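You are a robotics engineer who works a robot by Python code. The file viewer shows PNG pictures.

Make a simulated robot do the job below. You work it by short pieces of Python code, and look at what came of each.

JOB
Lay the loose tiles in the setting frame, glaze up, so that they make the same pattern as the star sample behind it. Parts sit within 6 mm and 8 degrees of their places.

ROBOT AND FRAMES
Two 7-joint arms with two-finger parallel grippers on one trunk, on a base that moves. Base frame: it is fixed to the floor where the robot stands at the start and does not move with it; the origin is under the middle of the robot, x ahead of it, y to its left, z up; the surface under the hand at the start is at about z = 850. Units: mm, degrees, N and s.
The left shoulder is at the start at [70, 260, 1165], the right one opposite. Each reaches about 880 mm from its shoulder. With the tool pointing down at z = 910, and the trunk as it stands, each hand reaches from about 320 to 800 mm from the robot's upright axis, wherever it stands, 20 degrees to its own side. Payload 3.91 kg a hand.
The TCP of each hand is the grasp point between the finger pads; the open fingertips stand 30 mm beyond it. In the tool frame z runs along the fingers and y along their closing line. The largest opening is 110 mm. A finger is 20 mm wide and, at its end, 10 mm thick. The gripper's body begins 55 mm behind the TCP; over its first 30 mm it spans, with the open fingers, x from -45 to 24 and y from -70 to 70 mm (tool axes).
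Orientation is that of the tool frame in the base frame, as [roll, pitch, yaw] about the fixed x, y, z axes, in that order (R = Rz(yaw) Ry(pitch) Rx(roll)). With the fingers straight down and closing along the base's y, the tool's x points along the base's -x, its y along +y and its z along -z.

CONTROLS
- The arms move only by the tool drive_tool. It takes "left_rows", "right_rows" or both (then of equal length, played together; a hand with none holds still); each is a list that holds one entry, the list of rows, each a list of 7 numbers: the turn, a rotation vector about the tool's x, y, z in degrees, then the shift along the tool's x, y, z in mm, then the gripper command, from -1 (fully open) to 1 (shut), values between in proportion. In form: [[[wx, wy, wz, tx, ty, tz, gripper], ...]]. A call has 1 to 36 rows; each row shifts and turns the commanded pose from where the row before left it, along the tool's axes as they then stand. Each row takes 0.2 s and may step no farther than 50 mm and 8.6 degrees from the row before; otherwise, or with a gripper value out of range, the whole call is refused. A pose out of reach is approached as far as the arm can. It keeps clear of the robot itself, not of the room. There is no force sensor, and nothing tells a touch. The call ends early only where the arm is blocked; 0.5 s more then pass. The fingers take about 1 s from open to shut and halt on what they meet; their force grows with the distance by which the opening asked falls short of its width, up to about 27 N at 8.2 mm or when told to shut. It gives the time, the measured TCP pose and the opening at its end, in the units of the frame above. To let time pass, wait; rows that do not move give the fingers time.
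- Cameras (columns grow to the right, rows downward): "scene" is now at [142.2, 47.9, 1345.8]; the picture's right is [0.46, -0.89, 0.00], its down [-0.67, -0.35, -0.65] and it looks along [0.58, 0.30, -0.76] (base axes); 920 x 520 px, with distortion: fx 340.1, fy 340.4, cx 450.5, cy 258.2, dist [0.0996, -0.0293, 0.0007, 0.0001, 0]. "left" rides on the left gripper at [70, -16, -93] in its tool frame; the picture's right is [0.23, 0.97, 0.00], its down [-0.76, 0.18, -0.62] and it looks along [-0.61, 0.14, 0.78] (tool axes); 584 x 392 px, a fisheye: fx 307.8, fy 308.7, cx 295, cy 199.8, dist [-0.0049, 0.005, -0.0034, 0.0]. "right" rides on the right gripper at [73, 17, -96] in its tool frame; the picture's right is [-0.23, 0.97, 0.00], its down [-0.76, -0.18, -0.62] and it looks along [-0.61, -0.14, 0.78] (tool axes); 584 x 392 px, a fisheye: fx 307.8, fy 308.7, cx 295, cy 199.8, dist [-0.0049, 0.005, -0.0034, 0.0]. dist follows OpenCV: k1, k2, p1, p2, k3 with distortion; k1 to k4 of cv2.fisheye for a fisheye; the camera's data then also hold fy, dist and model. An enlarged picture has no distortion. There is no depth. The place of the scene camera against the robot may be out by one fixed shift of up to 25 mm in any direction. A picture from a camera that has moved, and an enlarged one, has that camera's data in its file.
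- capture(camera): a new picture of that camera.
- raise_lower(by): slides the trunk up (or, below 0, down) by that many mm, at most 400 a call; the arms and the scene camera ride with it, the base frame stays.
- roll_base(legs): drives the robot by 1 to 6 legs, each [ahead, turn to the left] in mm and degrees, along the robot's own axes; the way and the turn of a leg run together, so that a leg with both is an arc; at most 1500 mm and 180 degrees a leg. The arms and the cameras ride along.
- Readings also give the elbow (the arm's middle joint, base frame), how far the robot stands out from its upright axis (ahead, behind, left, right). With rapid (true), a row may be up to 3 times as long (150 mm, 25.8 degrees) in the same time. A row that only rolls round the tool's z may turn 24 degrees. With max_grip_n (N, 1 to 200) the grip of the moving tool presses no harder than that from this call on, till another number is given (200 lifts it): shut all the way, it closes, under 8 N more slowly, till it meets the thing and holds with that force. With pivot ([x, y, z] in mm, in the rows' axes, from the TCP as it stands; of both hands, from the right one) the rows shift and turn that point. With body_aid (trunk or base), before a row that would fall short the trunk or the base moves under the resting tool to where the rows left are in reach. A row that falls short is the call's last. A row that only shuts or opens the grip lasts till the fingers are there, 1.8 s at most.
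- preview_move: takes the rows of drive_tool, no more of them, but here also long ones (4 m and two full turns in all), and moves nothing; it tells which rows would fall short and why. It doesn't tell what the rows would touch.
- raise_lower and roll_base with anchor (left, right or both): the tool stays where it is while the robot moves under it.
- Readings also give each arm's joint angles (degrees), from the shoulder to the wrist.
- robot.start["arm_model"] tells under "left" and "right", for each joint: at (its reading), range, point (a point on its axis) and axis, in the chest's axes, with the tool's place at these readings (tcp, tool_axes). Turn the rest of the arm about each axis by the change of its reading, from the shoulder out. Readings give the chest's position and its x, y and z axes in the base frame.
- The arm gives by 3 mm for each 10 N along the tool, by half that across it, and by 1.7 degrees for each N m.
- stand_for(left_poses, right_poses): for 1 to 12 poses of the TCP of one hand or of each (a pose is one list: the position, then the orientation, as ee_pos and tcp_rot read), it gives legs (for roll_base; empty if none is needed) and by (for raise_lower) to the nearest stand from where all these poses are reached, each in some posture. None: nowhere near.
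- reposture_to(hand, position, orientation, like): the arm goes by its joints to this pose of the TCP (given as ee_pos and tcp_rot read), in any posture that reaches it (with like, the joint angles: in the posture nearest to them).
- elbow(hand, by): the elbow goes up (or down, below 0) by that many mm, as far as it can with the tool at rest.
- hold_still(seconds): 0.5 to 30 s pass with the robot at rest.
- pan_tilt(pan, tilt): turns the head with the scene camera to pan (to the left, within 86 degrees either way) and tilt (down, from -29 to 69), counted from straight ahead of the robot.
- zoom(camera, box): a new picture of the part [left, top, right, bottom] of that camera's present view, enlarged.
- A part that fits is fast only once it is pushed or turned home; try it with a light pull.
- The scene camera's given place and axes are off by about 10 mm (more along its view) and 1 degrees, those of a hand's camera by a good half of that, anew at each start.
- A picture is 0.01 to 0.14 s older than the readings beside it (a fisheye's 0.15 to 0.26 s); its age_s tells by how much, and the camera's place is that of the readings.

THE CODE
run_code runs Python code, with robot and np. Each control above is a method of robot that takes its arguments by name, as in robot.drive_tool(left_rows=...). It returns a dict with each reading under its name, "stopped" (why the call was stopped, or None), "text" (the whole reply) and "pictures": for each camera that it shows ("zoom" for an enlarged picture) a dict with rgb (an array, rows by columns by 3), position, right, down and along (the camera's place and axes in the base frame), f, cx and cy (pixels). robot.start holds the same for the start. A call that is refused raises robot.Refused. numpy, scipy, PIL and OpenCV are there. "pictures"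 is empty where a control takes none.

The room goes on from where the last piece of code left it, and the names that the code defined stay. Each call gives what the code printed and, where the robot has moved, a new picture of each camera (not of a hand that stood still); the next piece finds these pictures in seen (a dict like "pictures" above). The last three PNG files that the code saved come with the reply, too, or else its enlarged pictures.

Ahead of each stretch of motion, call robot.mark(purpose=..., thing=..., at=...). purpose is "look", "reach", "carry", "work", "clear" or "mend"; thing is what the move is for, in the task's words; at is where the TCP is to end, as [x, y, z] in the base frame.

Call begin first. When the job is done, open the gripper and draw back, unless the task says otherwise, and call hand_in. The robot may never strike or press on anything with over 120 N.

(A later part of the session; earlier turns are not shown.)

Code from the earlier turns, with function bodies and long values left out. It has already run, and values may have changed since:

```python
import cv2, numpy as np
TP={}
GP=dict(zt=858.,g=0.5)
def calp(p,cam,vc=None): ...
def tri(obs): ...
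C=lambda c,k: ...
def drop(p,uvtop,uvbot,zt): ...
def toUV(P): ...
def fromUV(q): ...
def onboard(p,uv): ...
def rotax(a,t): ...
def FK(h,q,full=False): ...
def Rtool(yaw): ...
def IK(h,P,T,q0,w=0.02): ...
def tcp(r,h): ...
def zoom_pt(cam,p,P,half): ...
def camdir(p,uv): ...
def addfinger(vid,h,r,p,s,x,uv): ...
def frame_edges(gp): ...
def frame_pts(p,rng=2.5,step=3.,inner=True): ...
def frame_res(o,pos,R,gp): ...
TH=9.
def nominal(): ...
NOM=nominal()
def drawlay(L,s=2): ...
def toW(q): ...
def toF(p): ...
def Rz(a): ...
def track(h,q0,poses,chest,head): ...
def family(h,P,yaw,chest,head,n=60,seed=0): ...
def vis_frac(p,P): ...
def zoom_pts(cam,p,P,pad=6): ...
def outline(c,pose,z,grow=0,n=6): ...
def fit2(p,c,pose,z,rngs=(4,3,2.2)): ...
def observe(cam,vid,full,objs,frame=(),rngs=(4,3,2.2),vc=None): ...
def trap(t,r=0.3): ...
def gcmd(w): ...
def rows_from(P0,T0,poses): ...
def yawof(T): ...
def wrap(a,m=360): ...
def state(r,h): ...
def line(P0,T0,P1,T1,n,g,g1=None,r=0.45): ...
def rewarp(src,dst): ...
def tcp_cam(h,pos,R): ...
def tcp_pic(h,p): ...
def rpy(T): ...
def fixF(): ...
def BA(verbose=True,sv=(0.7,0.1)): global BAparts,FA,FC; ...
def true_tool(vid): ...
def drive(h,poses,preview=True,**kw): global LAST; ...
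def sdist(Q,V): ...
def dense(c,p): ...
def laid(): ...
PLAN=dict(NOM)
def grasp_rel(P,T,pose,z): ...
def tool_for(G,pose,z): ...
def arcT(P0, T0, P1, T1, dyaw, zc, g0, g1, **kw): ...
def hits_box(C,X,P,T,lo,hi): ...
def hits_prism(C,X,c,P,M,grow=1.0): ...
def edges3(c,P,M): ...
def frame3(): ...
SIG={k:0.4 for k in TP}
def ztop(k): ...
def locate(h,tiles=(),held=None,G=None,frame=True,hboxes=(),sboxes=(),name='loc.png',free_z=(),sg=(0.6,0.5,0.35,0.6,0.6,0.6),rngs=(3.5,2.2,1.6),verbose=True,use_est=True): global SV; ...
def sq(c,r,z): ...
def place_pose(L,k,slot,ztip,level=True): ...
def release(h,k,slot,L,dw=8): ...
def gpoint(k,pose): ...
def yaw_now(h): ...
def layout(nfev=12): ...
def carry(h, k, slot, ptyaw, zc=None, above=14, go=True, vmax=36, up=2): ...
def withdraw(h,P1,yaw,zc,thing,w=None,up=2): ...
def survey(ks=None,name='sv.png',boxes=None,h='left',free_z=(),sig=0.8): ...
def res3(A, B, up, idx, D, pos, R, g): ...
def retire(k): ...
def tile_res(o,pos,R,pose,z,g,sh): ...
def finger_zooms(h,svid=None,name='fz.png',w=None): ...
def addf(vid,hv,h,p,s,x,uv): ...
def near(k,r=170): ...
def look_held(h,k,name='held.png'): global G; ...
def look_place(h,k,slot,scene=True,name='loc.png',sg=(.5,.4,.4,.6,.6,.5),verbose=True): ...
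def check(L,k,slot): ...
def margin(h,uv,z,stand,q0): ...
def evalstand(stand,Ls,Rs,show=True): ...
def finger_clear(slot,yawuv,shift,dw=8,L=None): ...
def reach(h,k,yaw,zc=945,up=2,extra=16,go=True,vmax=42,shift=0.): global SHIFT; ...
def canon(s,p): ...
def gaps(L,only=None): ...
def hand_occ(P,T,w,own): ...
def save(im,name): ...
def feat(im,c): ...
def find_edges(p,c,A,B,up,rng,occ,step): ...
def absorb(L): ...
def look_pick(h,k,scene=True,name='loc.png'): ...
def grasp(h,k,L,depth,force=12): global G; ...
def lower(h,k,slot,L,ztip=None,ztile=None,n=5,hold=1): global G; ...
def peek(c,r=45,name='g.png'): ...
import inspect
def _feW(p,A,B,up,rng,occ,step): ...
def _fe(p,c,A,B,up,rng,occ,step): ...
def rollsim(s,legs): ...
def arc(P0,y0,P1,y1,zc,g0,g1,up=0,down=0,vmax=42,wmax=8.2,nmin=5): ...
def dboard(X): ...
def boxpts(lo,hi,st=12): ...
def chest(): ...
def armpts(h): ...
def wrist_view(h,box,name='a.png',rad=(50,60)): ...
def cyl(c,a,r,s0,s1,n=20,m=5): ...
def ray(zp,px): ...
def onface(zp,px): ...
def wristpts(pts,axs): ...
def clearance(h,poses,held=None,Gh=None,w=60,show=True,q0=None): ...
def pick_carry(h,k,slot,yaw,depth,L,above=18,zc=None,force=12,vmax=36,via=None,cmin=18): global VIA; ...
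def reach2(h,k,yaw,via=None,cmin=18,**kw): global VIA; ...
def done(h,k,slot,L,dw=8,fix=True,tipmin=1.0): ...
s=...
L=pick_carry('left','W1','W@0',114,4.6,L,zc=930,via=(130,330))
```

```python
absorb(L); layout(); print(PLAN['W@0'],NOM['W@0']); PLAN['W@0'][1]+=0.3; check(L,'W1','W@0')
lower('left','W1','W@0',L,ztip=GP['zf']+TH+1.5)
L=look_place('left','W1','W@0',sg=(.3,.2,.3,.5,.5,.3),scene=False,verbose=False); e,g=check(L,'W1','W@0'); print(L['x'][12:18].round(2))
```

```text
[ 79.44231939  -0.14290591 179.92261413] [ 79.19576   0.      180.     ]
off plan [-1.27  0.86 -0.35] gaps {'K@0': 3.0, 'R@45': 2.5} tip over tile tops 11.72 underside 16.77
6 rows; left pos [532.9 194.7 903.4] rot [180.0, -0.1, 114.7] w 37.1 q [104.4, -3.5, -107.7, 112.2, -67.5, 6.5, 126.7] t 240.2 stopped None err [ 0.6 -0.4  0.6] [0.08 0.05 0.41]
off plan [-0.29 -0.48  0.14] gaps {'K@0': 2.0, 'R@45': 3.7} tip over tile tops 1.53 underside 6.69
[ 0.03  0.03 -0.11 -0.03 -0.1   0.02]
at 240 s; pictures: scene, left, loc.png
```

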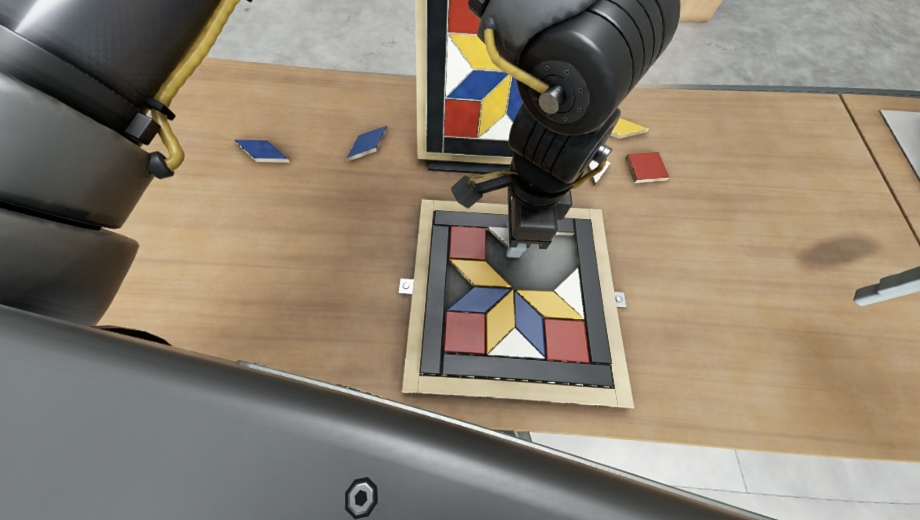

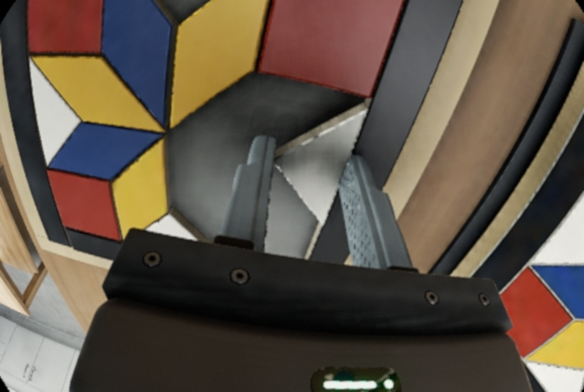

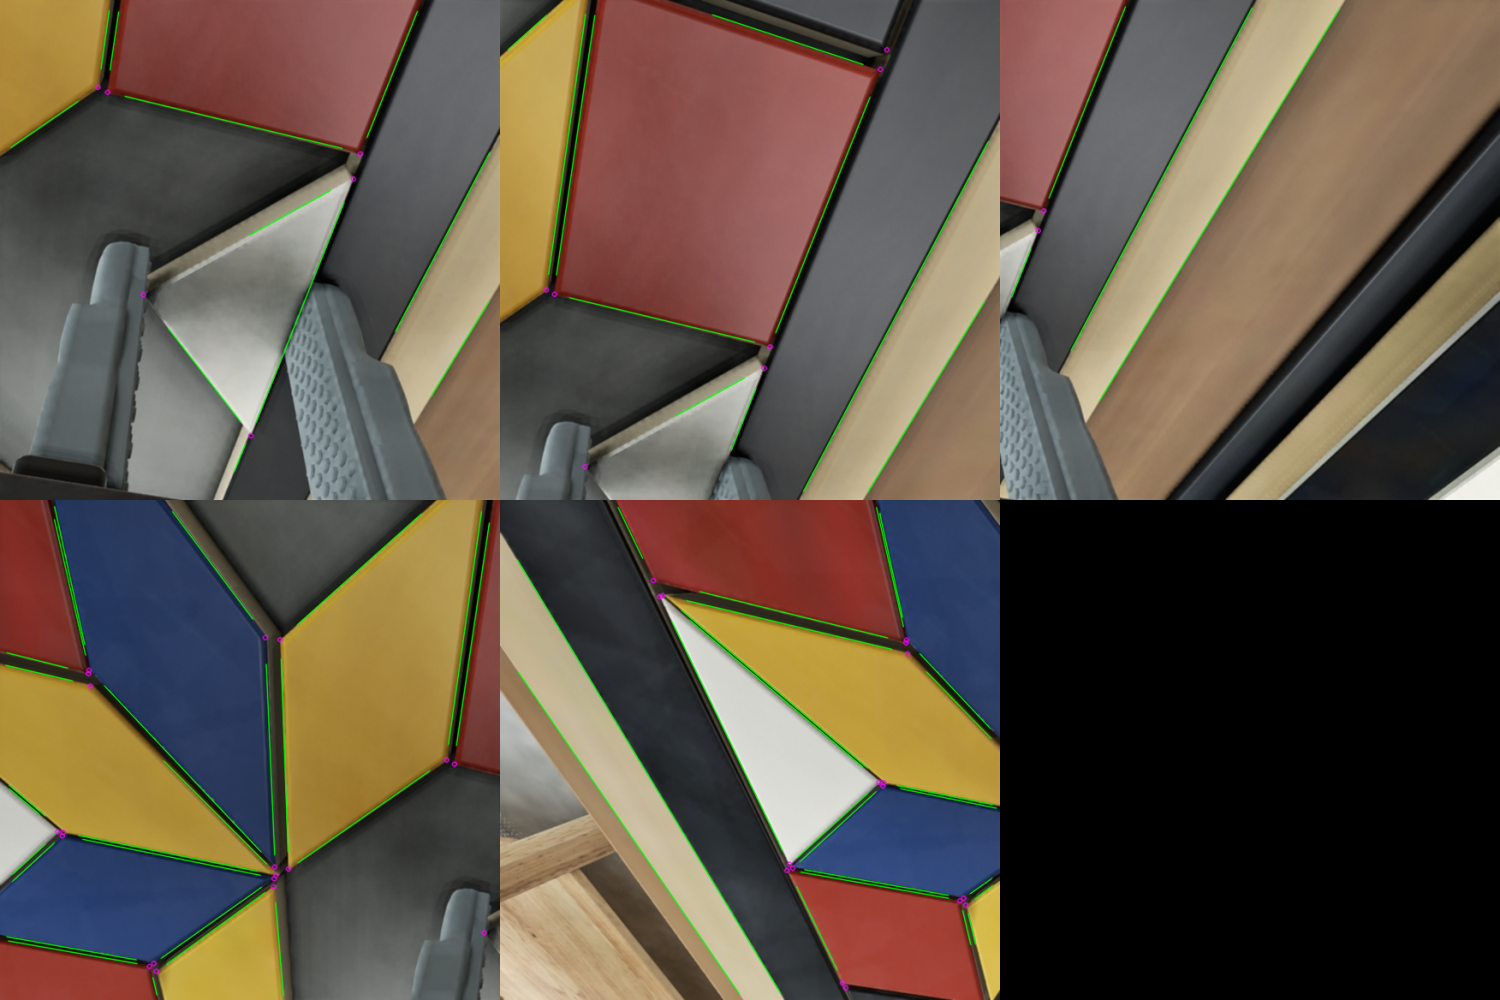

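```python
done('left','W1','W@0',L,fix=True,tipmin=1.3)
reach2('left','B2',TP['B2'][2]+22.5,via=(110,250),zc=932,extra=16)
L=look_pick('left','B2')
```

```text
3 rows; left pos [532.3 196.  903.4] rot [180.0, -0.1, 114.7] w 44.8 q [104.3, -3.4, -107.8, 112.2, -67.5, 6.5, 126.7] t 241.1 stopped None err [-0.1  0.9  0.6] [0.09 0.01 0.25]
clearance to the board {'fingers': (72, 8), 'body': (85, 9), 'camera': (163, 8), 'j5': (200, 9), 'j6': (176, 10), 'j7': (140, 9), 'forearm': (198, 0)} joint margin 8 q end [ 113.   59. -122.  111.  -74.    6.   65.]
20 rows; left pos [495.3 639.7 913.5] rot [179.7, -0.1, 118.8] w 54.1 q [113.4, 59.8, -122.2, 111.7, -75.0, 6.2, 65.7] t 245.2 stopped None err [-1.4  0.6  2. ] [ 0.23 -0.22  0.2 ]
tool [496.71 639.01 914.45] [179.86  -0.03 118.74] vs est [ 0.02 -0.11  2.98] [ 0.09 -0.11  0.14] sd [0.44 0.45 0.39 0.1  0.1  0.1 ]
{'B2': ([-0.22, 0.3, 0.22, -0.03], 0.43)}
edges [('l', 'B2', 4, 0.09)]
z: fit 914.4 reading 913.5 picture 912.8 joints 914.6
at 245 s; pictures: scene, left, loc.png
```

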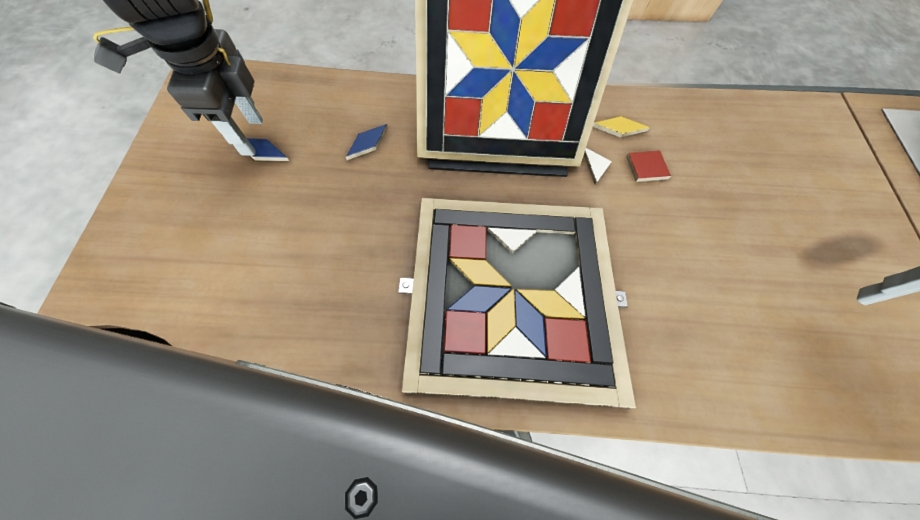

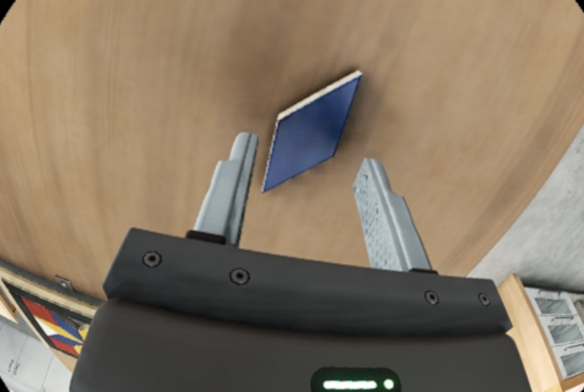

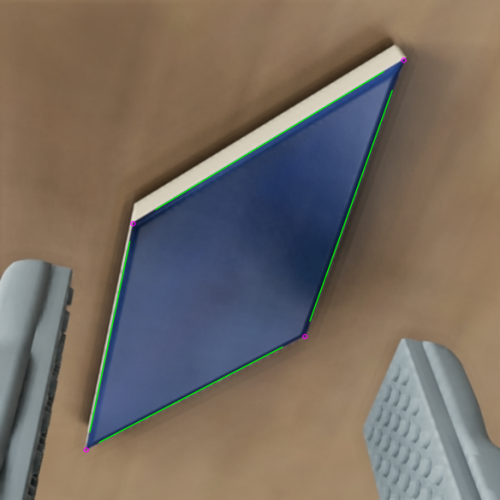

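```python
L=pick_carry('left','B2','B@22',69,4.5,L,zc=930,via=None)
```

```text
8 rows; left pos [496.4 641.6 884. ] rot [179.9, -0.2, 118.9] w 37.6 q [109.1, 59.6, -122.6, 110.5, -71.9, 3.2, 64.9] t 248.1 stopped None err [-0.1  2.2 -1. ] [0.22 0.01 0.09]
width 37.6 expected 37.6 joints z 884.9
held d [-1.16  0.14 -0.7  -0.03 -0.19 -0.3 ] depth 5.2 edges 3
clearance to the board {'fingers': (72, 11), 'body': (79, 10), 'camera': (135, 13), 'tile': (84, 12), 'j5': (190, 9), 'j6': (164, 9), 'j7': (131, 10), 'forearm': (204, 21)} joint margin 7 q end [ 106.   -3. -106.  121.  -68.    6.   89.]
22 rows; left pos [497.1 204.9 913.1] rot [-179.8, -0.2, 69.0] w 37.6 q [106.2, -2.7, -106.0, 121.1, -67.8, 5.6, 88.8] t 253.3 stopped None err [-1.2  2.7 -1. ] [0.07 0.16 0.14]
tool [496.83 203.07 912.22] [-179.77   -0.33   68.72] vs est [-1.51  0.91 -1.85] [ 0.2   0.14 -0.14] sd [0.1  0.1  0.11 0.08 0.05 0.03]
scene d [ 0.22  0.26  0.45  0.03 -0.04  0.  ]
held d [ 0.06 -0.29 -0.29  0.71  0.14  0.29] sd [0.15 0.14 0.32 0.43 0.41 0.23] uv [46.56 21.31] ang 22.09 bottom above floor 16.44 tilt [ 0.44 -0.85] depth 5.49
{'K4': ([-0.11, -0.02, 0.0, 0.03], 0.13), 'R4': ([-0.03, -0.15, 0.01, 0.04], 0.13), 'K2': ([0.08, -0.07, -0.05, -0.1], 0.12), 'K3': ([-0.19, -0.06, 0.02, -0.01], 0.15), 'B4': ([-0.27, 0.02, -0.17, -0.02], 0.15), 'Y2': ([0.1, 0.05, -0.04, -0.02], 0.24), 'B3': ([-0.32, 0.15, -0.01, 0.13], 0.13), 'Y3': ([0.09, -0.05, 0.05, 0.01], 0.14), 'R2': ([-0.03, -0.22, 0.18, 0.09], 0.09), 'W4': ([-0.14, -0.03, 0.04, -0.0], 0.17), 'W2': ([0.0, -0.0, 0.0, -0.0], 0.25), 'K1': ([0.26, 0.11, -0.0, 0.03], 0.23), 'Y1': ([-0.14, 0.09, -0.09, -0.0], 0.14), 'R1': ([0.19, 0.33, 0.09, -0.04], 0.09), 'W1': ([0.66, -0.45, 0.11, 0.01], 0.3)}
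edges [('l', 'Y2', 1, 0.07), ('l', 'Y1', 2, 0.15), ('l', 'R1', 3, 0.12), ('l', 'W1', 2, 0.06), ('l', 'B2', 3, 0.09), ('l', 'K1', 1, 0.08), ('l', 'Y1', 1, 0.04), ('l', 'R1', 4, 0.29), ('l', 'W1', 1, 0.04), ('l', 'B2', 2, 0.07), ('l', 'F', 1, 0.01), ('l', 'K4', 1, 0.16), ('l', 'K1', 2, 0.15), ('l', 'R1', 2, 0.16), ('l', 'W1', 2, 0.06), ('l', 'B2', 2, 0.06), ('l', 'F', 1, 0.02), ('l', 'K2', 2, 0.13), ('l', 'B3', 3, 0.45), ('l', 'R2', 2, 0.43), ('l', 'Y1', 3, 0.1), ('l', 'R1', 2, 0.13), ('l', 'F', 1, 0.12), ('l', 'K2', 2, 0.07), ('l', 'B3', 2, 0.12), ('l', 'R2', 3, 0.52), ('l', 'F', 2, 0.15), ('s', 'K2', 2, 0.05), ('s', 'K3', 1, 0.03), ('s', 'B3', 1, 0.24), ('s', 'Y3', 3, 0.16), ('s', 'R2', 4, 0.4), ('s', 'W4', 2, 0.24), ('s', 'F', 2, 0.36), ('s', 'K1', 1, 0.16), ('s', 'Y1', 1, 0.06), ('s', 'R1', 2, 0.45), ('s', 'F', 2, 0.22), ('s', 'K4', 1, 0.01), ('s', 'R4', 4, 0.5), ('s', 'K3', 2, 0.07), ('s', 'B4', 3, 0.15), ('s', 'Y3', 2, 0.12), ('s', 'W4', 3, 0.24), ('s', 'F', 2, 0.65), ('s', 'K4', 3, 0.19), ('s', 'K1', 2, 0.08), ('s', 'B2', 1, 0.84), ('s', 'F', 2, 0.5)]
off plan [-1.18  1.8  -0.43] gaps {'Y@67': -0.2, 'R@45': 0.4, 'W@0': 4.3, 'B@112': 3.1, 'K@0': 5.0} tip over tile tops 10.96 underside 16.44
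at 253 s; pictures: scene, left, loc.png
```

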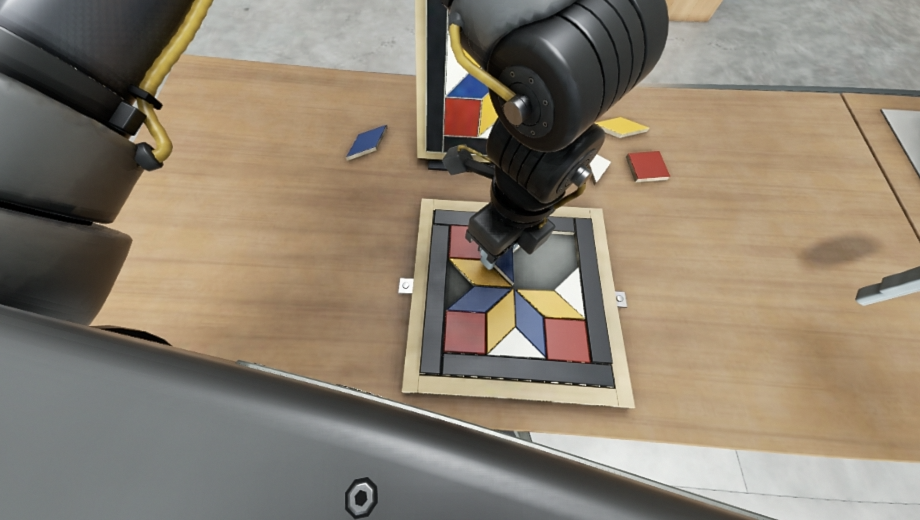

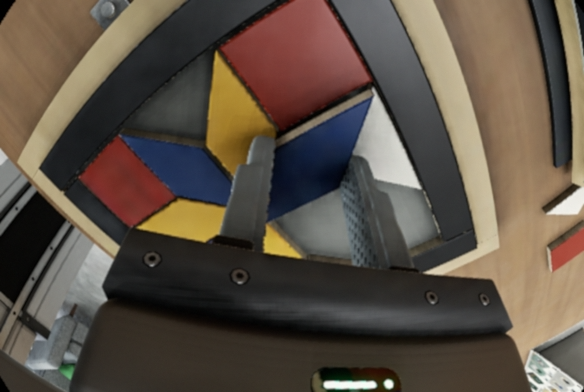

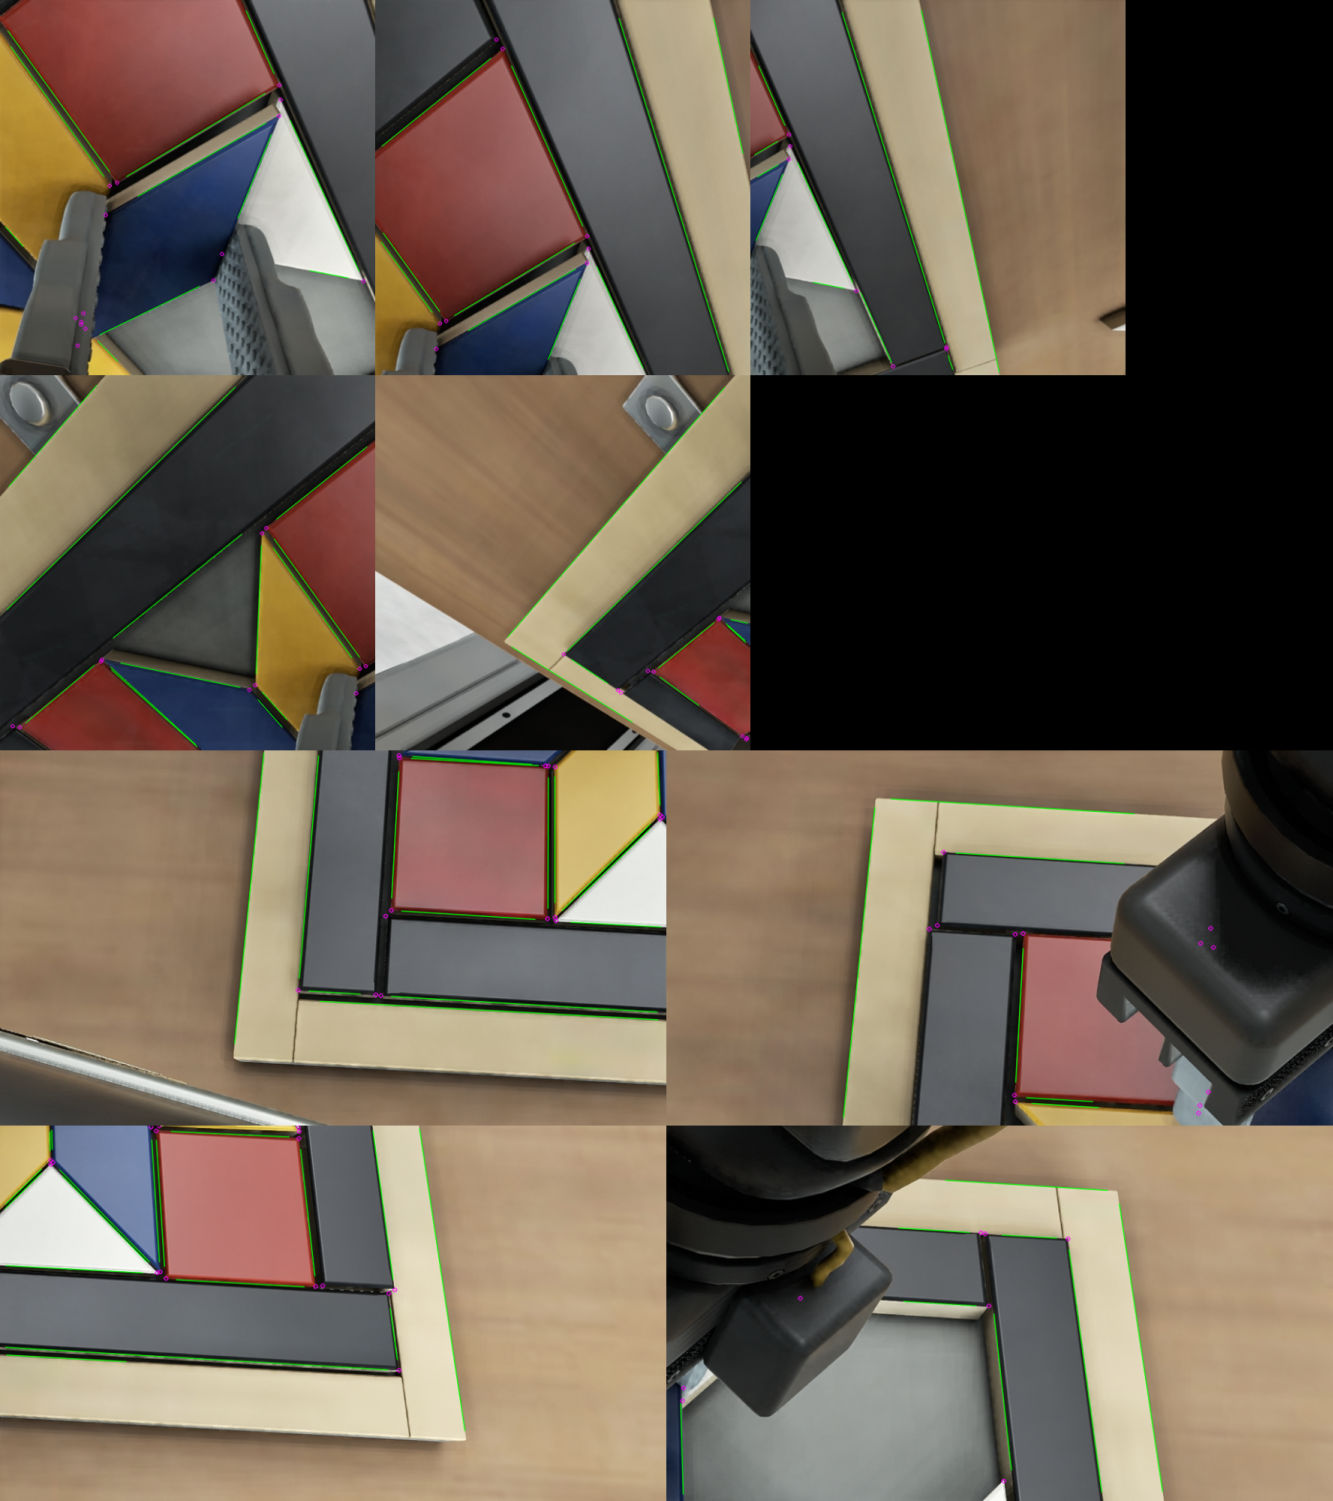

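```python
L2=look_place('left','B2','B@22',scene=False,name=None,verbose=False); check(L2,'B2','B@22'); print(L2['x'][12:18].round(2),L2['P'].round(2),L['P'].round(2))
TP['W1']=L['tiles']['W1'][0]; SIG['W1']=0.3
absorb(L); layout(); print(PLAN['B@22'],NOM['B@22']); check(L2,'B2','B@22')
lower('left','B2','B@22',L2,ztip=GP['zf']+TH+1.4)
L=look_place('left','B2','B@22',sg=(.3,.2,.3,.5,.5,.3),scene=False,verbose=False); e,g=check(L,'B2','B@22'); print(L['x'][12:18].round(2))
```

```text
off plan [-1.19  1.64 -0.38] gaps {'Y@67': -0.3, 'R@45': 0.7, 'W@0': 4.3, 'B@112': 3.5, 'K@0': 5.0} tip over tile tops 10.96 underside 16.14
[-0.1  -0.17  0.02  0.47  0.03  0.23] [496.84 203.11 912.23] [496.83 203.07 912.22]
[48.16981523 19.65896866 22.47276995] [47.79898987 19.79898987 22.5       ]
off plan [-1.62  1.48 -0.33] gaps {'Y@67': -0.3, 'R@45': 0.7, 'W@0': 4.3, 'B@112': 3.5, 'K@0': 5.0} tip over tile tops 10.96 underside 16.14
6 rows; left pos [498.9 203.5 902.8] rot [180.0, -0.1, 68.8] w 37.6 q [104.9, -2.7, -106.9, 120.5, -67.5, 4.1, 88.0] t 254.6 stopped None err [0.  1.  0.1] [-0.09 -0.09 -0.24]
off plan [-0.13  0.4  -0.35] gaps {'Y@67': 1.8, 'R@45': 1.7, 'W@0': 2.5, 'B@112': 5.1, 'K@0': 3.5} tip over tile tops 1.58 underside 6.77
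[-0.03 -0.01 -0.01  0.23  0.02  0.  ]
at 255 s; pictures: scene, left, loc.png
```

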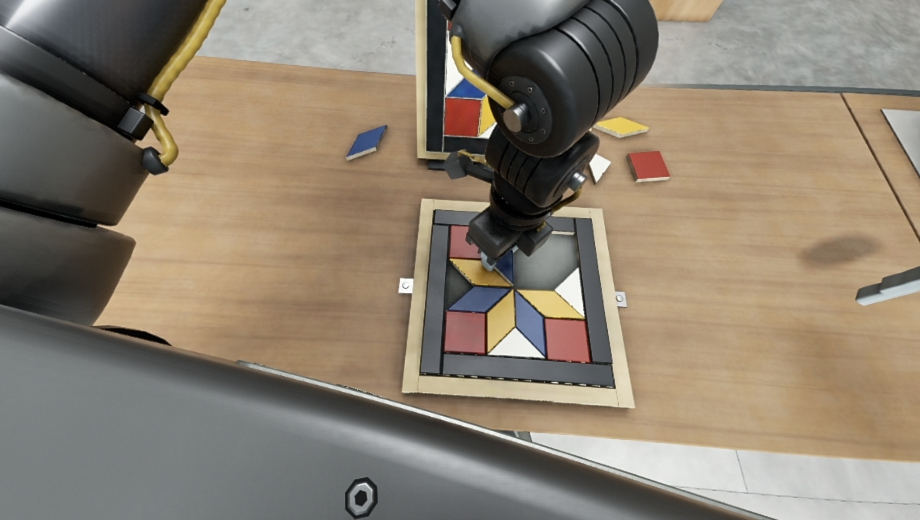

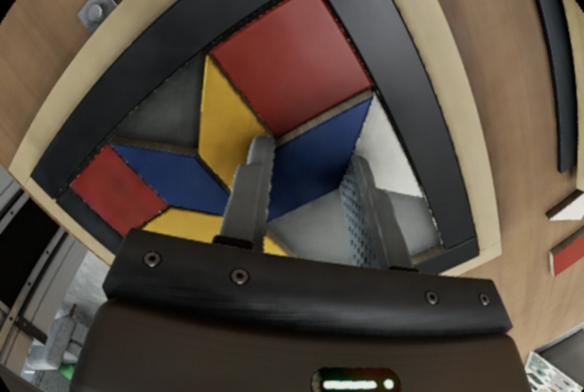

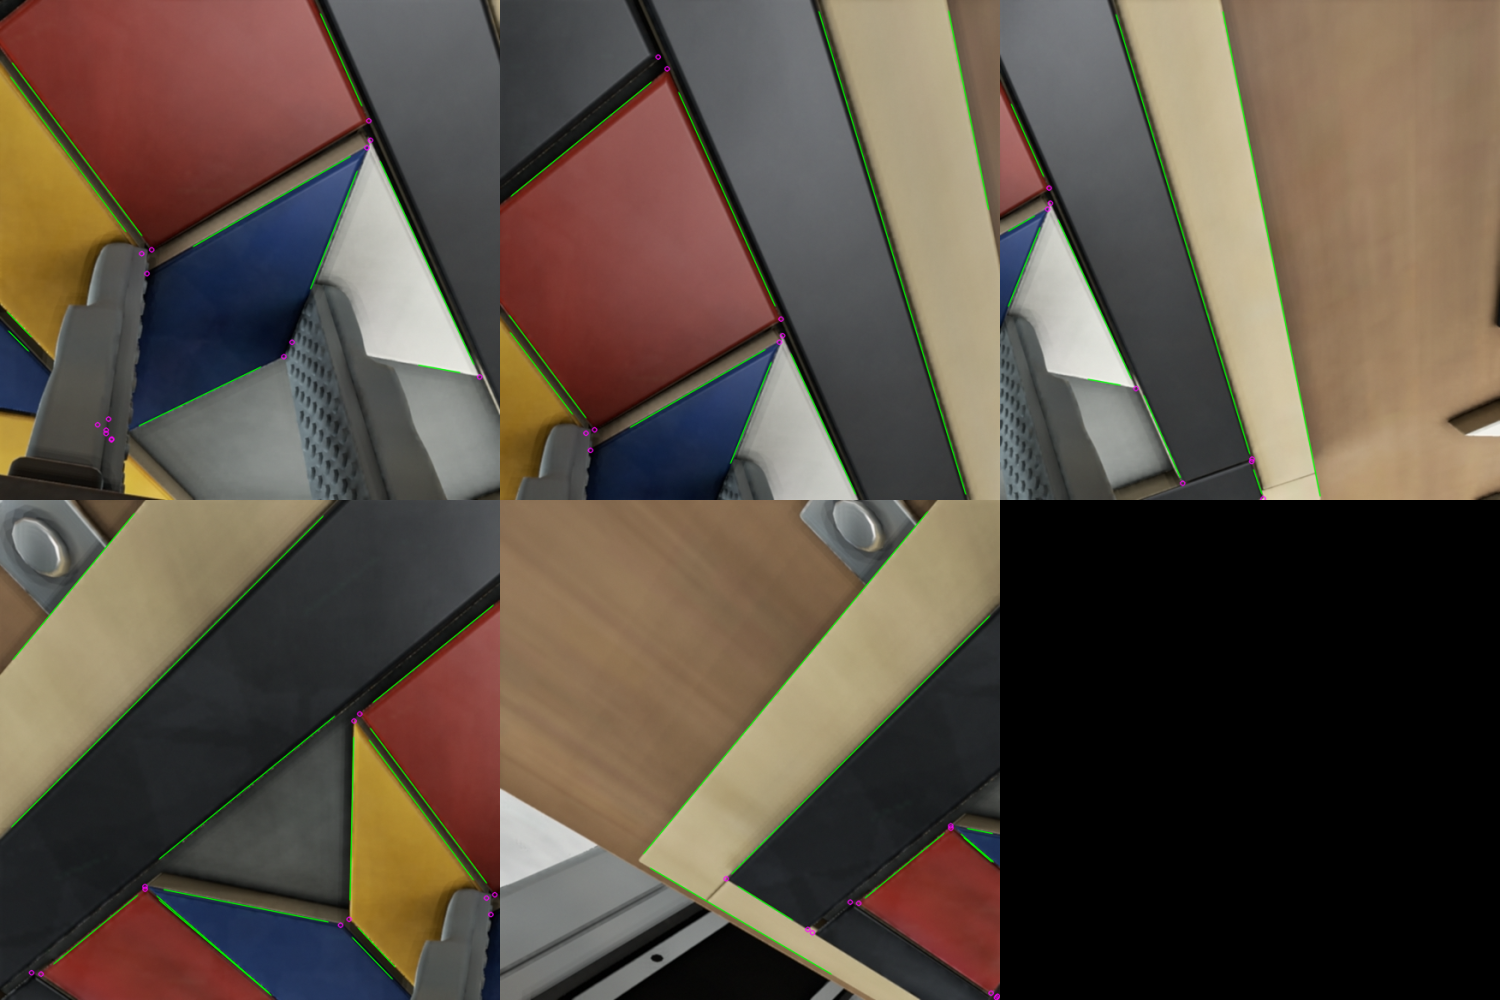

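```python
done('left','B2','B@22',L,fix=False,tipmin=1.3)
for VIA in((90,270),(70,330)):
    poses=reach('left','B1',TP['B1'][2]+22.5-180,zc=932,go=False); print(VIA,len(poses)); clearance('left',poses,w=54)
VIA=None
```

```text
1 rows; left pos [499.  203.6 902.6] rot [179.9, 0.0, 69.5] w 45.3 q [104.8, -2.7, -106.9, 120.5, -67.5, 4.1, 88.5] t 255.2 stopped None err [ 0.4  0.7 -0.2] [-0.02 -0.09  0.81]
(90, 270) 16
clearance to the board {'fingers': (43, 12), 'body': (15, 15), 'camera': (56, 15), 'j5': (101, 14), 'j6': (72, 14), 'j7': (60, 13), 'forearm': (150, 15)} joint margin 9 q end [ 108.   34. -119.  104.  -68.   10.  -25.]
(70, 330) 18
clearance to the board {'fingers': (43, 15), 'body': (15, 17), 'camera': (56, 17), 'j5': (101, 17), 'j6': (72, 16), 'j7': (60, 15), 'forearm': (149, 16)} joint margin 4 q end [ 107.   35. -118.  104.  -69.   10.  -25.]
at 255 s; pictures: scene, left
```

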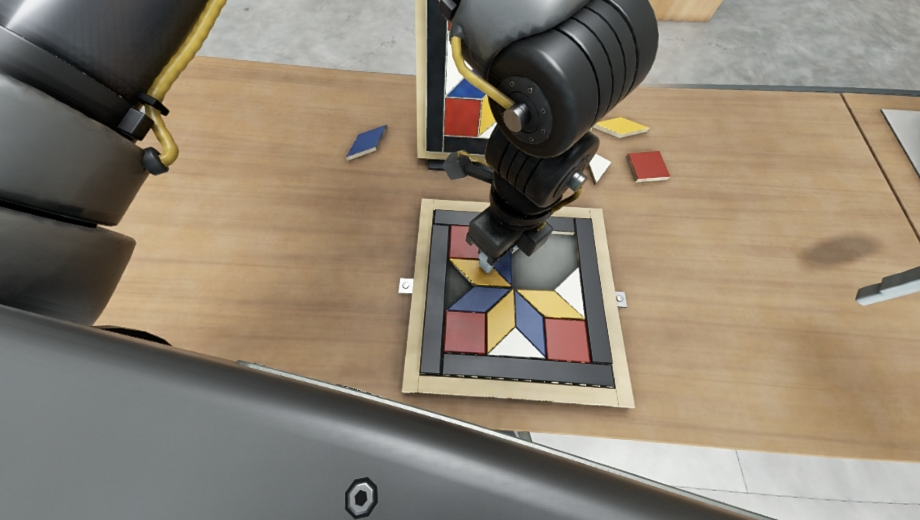

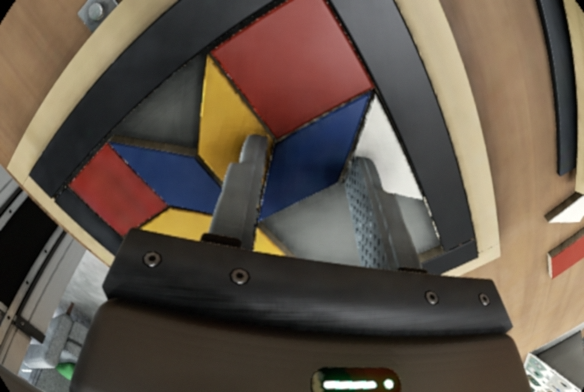

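```python
reach2('left','B1',TP['B1'][2]+22.5-180,via=(90,280),zc=932,cmin=14)
L=look_pick('left','B1')
```

```text
clearance to the board {'fingers': (43, 14), 'body': (15, 16), 'camera': (56, 16), 'j5': (101, 15), 'j6': (72, 15), 'j7': (60, 14), 'forearm': (150, 16)} joint margin 8 q end [ 108.   34. -119.  104.  -68.   10.  -25.]
17 rows; left pos [597.2 498.  911.7] rot [179.9, -0.1, 10.5] w 53.5 q [107.8, 34.7, -118.6, 104.6, -68.6, 9.4, -24.2] t 259.5 stopped None err [-1.6  0.1  0.2] [-0.08 -0.12  0.74]
tool [596.9  498.15 912.15] [179.85  -0.17  10.17] vs est [-1.88  0.26  0.68] [-0.12 -0.19  0.41] sd [0.45 0.44 0.39 0.1  0.1  0.1 ]
{'B1': ([0.05, 0.26, -0.25, 0.01], 0.43)}
edges [('l', 'B1', 4, 0.03)]
z: fit 912.1 reading 911.7 picture 912.5 joints 910.3
at 259 s; pictures: scene, left, loc.png
```

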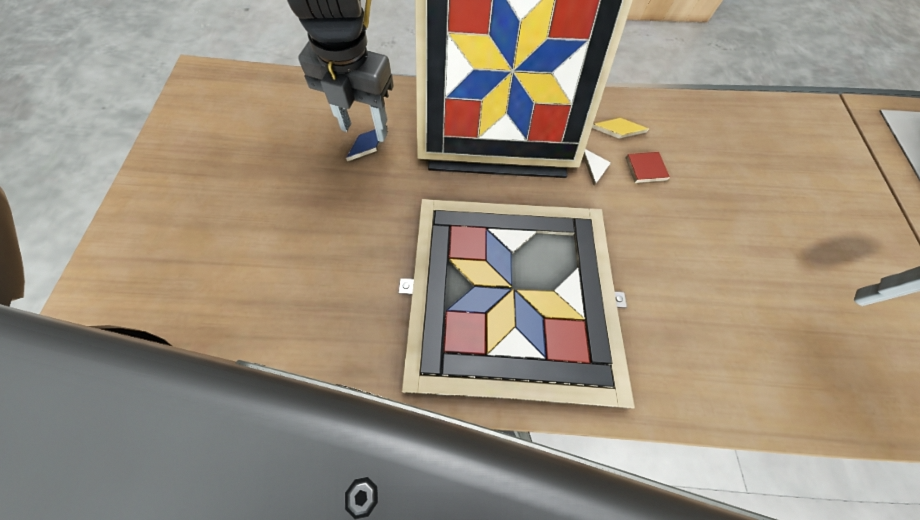

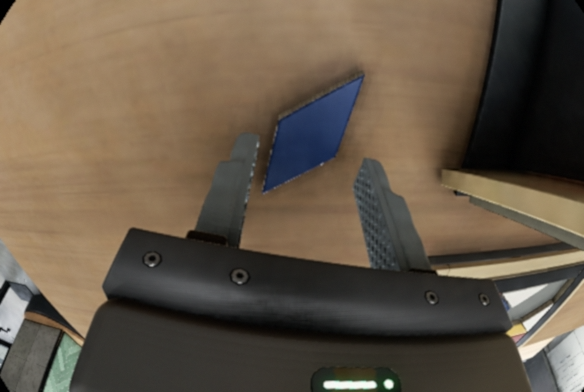

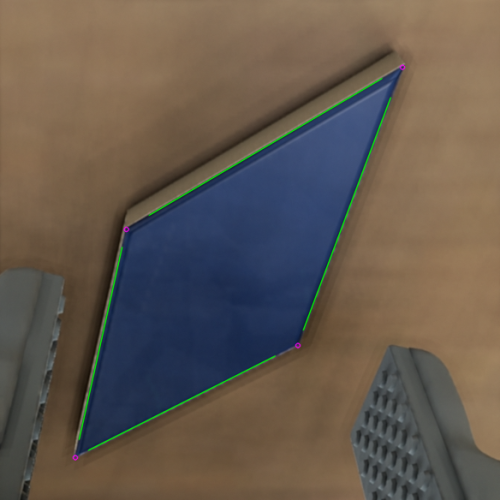

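```python
L=pick_carry('left','B1','B@292',-21,4.3,L,zc=930,via=(70,250),cmin=13)
```

```text
8 rows; left pos [599.  498.4 885.8] rot [-179.6, 0.1, 9.6] w 37.4 q [104.6, 33.8, -119.3, 102.8, -67.2, 7.0, -25.7] t 262.2 stopped None err [0.2 0.3 0.6] [0.38 0.17 0.09]
width 37.4 expected 37.6 joints z 883.7
held d [-1.04 -0.17 -0.24  0.02 -0.04 -0.12] depth 4.54 edges 3
clearance to the board {'fingers': (50, 4), 'body': (13, 0), 'camera': (39, 6), 'tile': (44, 6), 'j5': (91, 0), 'j6': (64, 0), 'j7': (57, 0), 'forearm': (139, 0)} joint margin 9 q end [ 107.  -14. -105.  111.  -66.    9.    1.]
21 rows; left pos [500.7 127.7 914.5] rot [179.9, 0.2, -20.2] w 37.4 q [107.8, -13.7, -105.8, 110.7, -65.2, 9.5, 1.1] t 266.5 stopped None err [ 0.1 -0.3 -0.2] [0.01 0.25 0.35]
tool [500.06 128.07 913.55] [-179.98    0.21  -20.48] vs est [-0.59  0.05 -1.17] [0.12 0.22 0.07] sd [0.12 0.11 0.1  0.05 0.08 0.04]
scene d [-0.03  0.2   0.44  0.03 -0.02 -0.03]
held d [-0.07 -0.11  0.08  0.06  0.31 -0.  ] sd [0.16 0.14 0.34 0.43 0.41 0.22] uv [ 19.04 -46.91] ang 113.0 bottom above floor 16.76 tilt [-0.12 -0.02] depth 4.47
{'K4': ([0.01, -0.02, -0.02, -0.0], 0.23), 'R4': ([-0.1, -0.27, -0.12, 0.15], 0.11), 'K2': ([-0.08, -0.12, -0.11, -0.1], 0.13), 'K3': ([-0.01, -0.03, 0.03, 0.0], 0.15), 'B4': ([-0.07, -0.04, 0.05, 0.0], 0.13), 'Y2': ([0.33, -0.3, 0.39, -0.03], 0.15), 'B3': ([0.25, 0.11, 0.04, 0.02], 0.24), 'Y3': ([-0.1, 0.08, 0.07, 0.03], 0.14), 'R2': ([-0.01, 0.02, -0.04, 0.03], 0.12), 'W4': ([-0.07, 0.02, 0.05, -0.0], 0.17), 'W2': ([0.14, -0.19, 0.03, -0.01], 0.18), 'K1': ([0.04, -0.14, 0.03, -0.01], 0.18), 'Y1': ([0.06, 0.02, 0.11, 0.01], 0.24), 'R1': ([0.21, -0.17, -0.05, 0.04], 0.1), 'W1': ([-0.27, 0.19, 0.04, 0.04], 0.15), 'B2': ([0.03, 1.41, 0.45, 0.04], 0.13)}
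edges [('l', 'K4', 1, 0.01), ('l', 'R4', 1, 0.09), ('l', 'B4', 2, 0.35), ('l', 'Y2', 3, 0.24), ('l', 'Y3', 1, 0.6), ('l', 'W2', 2, 0.05), ('l', 'B2', 1, 0.16), ('l', 'B1', 3, 0.09), ('l', 'K4', 2, 0.04), ('l', 'W2', 1, 0.05), ('l', 'K1', 1, 0.06), ('l', 'B1', 2, 0.06), ('l', 'F', 1, 0.5), ('l', 'K4', 2, 0.03), ('l', 'R4', 2, 0.26), ('l', 'Y2', 2, 0.19), ('l', 'W2', 2, 0.05), ('l', 'B1', 2, 0.03), ('l', 'F', 1, 0.6), ('l', 'K1', 2, 0.1), ('l', 'R1', 3, 0.38), ('l', 'W1', 3, 0.25), ('l', 'B2', 3, 0.13), ('l', 'F', 1, 0.01), ('l', 'K2', 1, 0.09), ('l', 'K1', 2, 0.08), ('l', 'R1', 3, 0.42), ('l', 'W1', 2, 0.25), ('l', 'B2', 2, 0.07), ('l', 'F', 2, 0.21), ('s', 'K2', 2, 0.08), ('s', 'K3', 1, 0.02), ('s', 'B3', 1, 0.18), ('s', 'Y3', 3, 0.15), ('s', 'R2', 4, 0.42), ('s', 'W4', 2, 0.18), ('s', 'F', 2, 0.39), ('s', 'K1', 1, 0.24), ('s', 'Y1', 1, 0.08), ('s', 'R1', 4, 0.77), ('s', 'W1', 2, 0.39), ('s', 'B2', 2, 0.25), ('s', 'F', 2, 0.12), ('s', 'K4', 1, 0.04), ('s', 'R4', 4, 0.62), ('s', 'K3', 2, 0.07), ('s', 'B4', 3, 0.16), ('s', 'Y3', 2, 0.33), ('s', 'W4', 3, 0.2), ('s', 'F', 1, 0.58), ('s', 'W1', 2, 0.19)]
off plan [-0.56  0.5   0.07] gaps {'Y@247': 1.3, 'W@270': 2.0, 'B@22': 5.4, 'B@202': 2.4, 'K@270': 5.6} tip over tile tops 12.29 underside 16.76
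at 267 s; pictures: scene, left, loc.png
```

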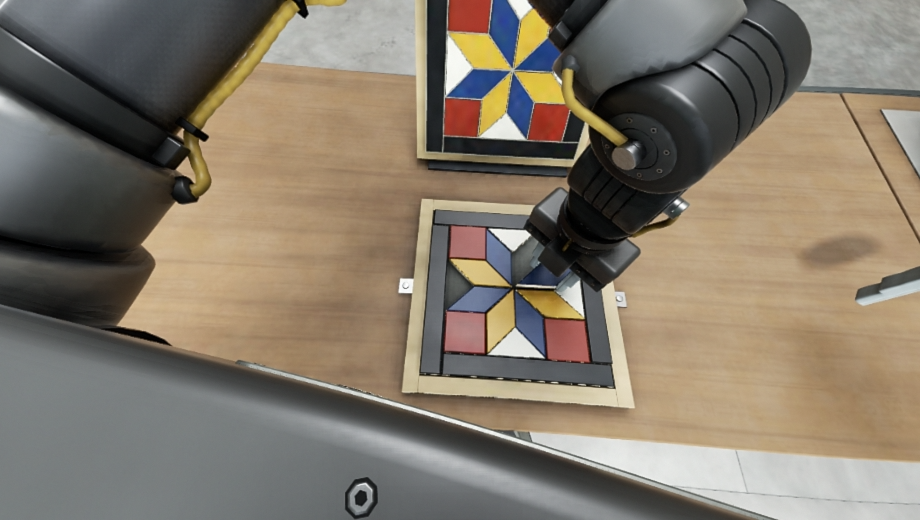

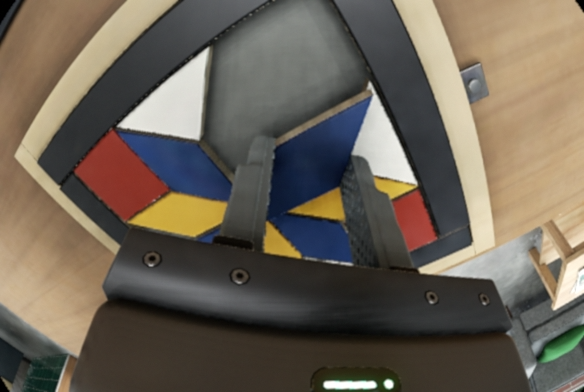

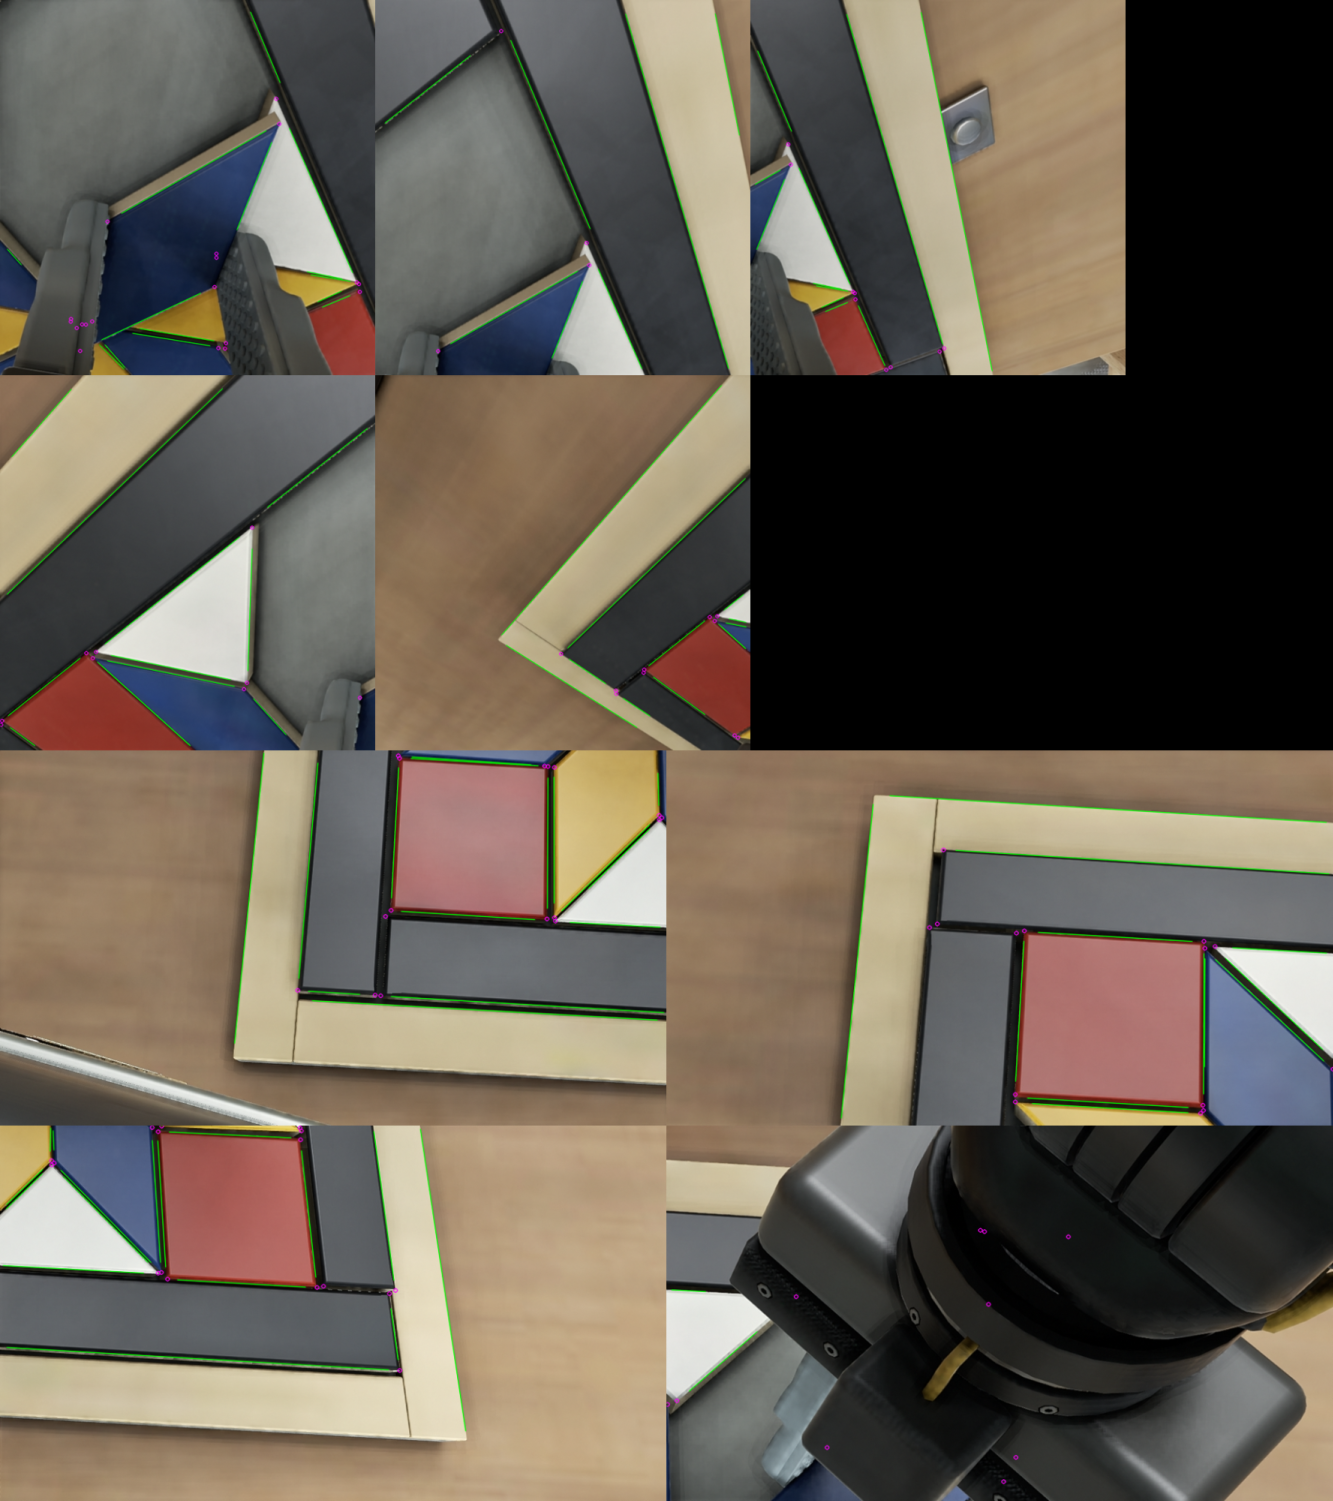

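```python
absorb(L); layout(); print(PLAN['B@292'],NOM['B@292']); check(L,'B1','B@292')
lower('left','B1','B@292',L,ztip=GP['zf']+TH+1.4)
L=look_place('left','B1','B@292',sg=(.3,.2,.3,.5,.5,.3),scene=False,verbose=False); e,g=check(L,'B1','B@292'); print(L['x'][12:18].round(2))
```

```text
[ 19.69275742 -47.46561312 292.86564825] [ 19.79898987 -47.79898987 292.5       ]
off plan [-0.65  0.56  0.14] gaps {'Y@247': 1.3, 'W@270': 2.0, 'B@22': 5.4, 'B@202': 2.4, 'K@270': 5.6} tip over tile tops 12.29 underside 16.76
6 rows; left pos [501.8 128.8 902.8] rot [179.9, 0.3, -20.7] w 37.4 q [106.5, -14.1, -107.0, 110.0, -64.9, 8.4, 0.1] t 267.8 stopped None err [1.  1.  0.1] [-0.03  0.22 -0.08]
off plan [ 0.32 -0.08 -0.3 ] gaps {'Y@247': 2.3, 'W@270': 2.2, 'B@22': 5.2, 'B@202': 4.1, 'K@270': 5.0} tip over tile tops 1.9 underside 6.37
[-0.06 -0.03  0.    0.1   0.   -0.04]
at 268 s; pictures: scene, left, loc.png
```

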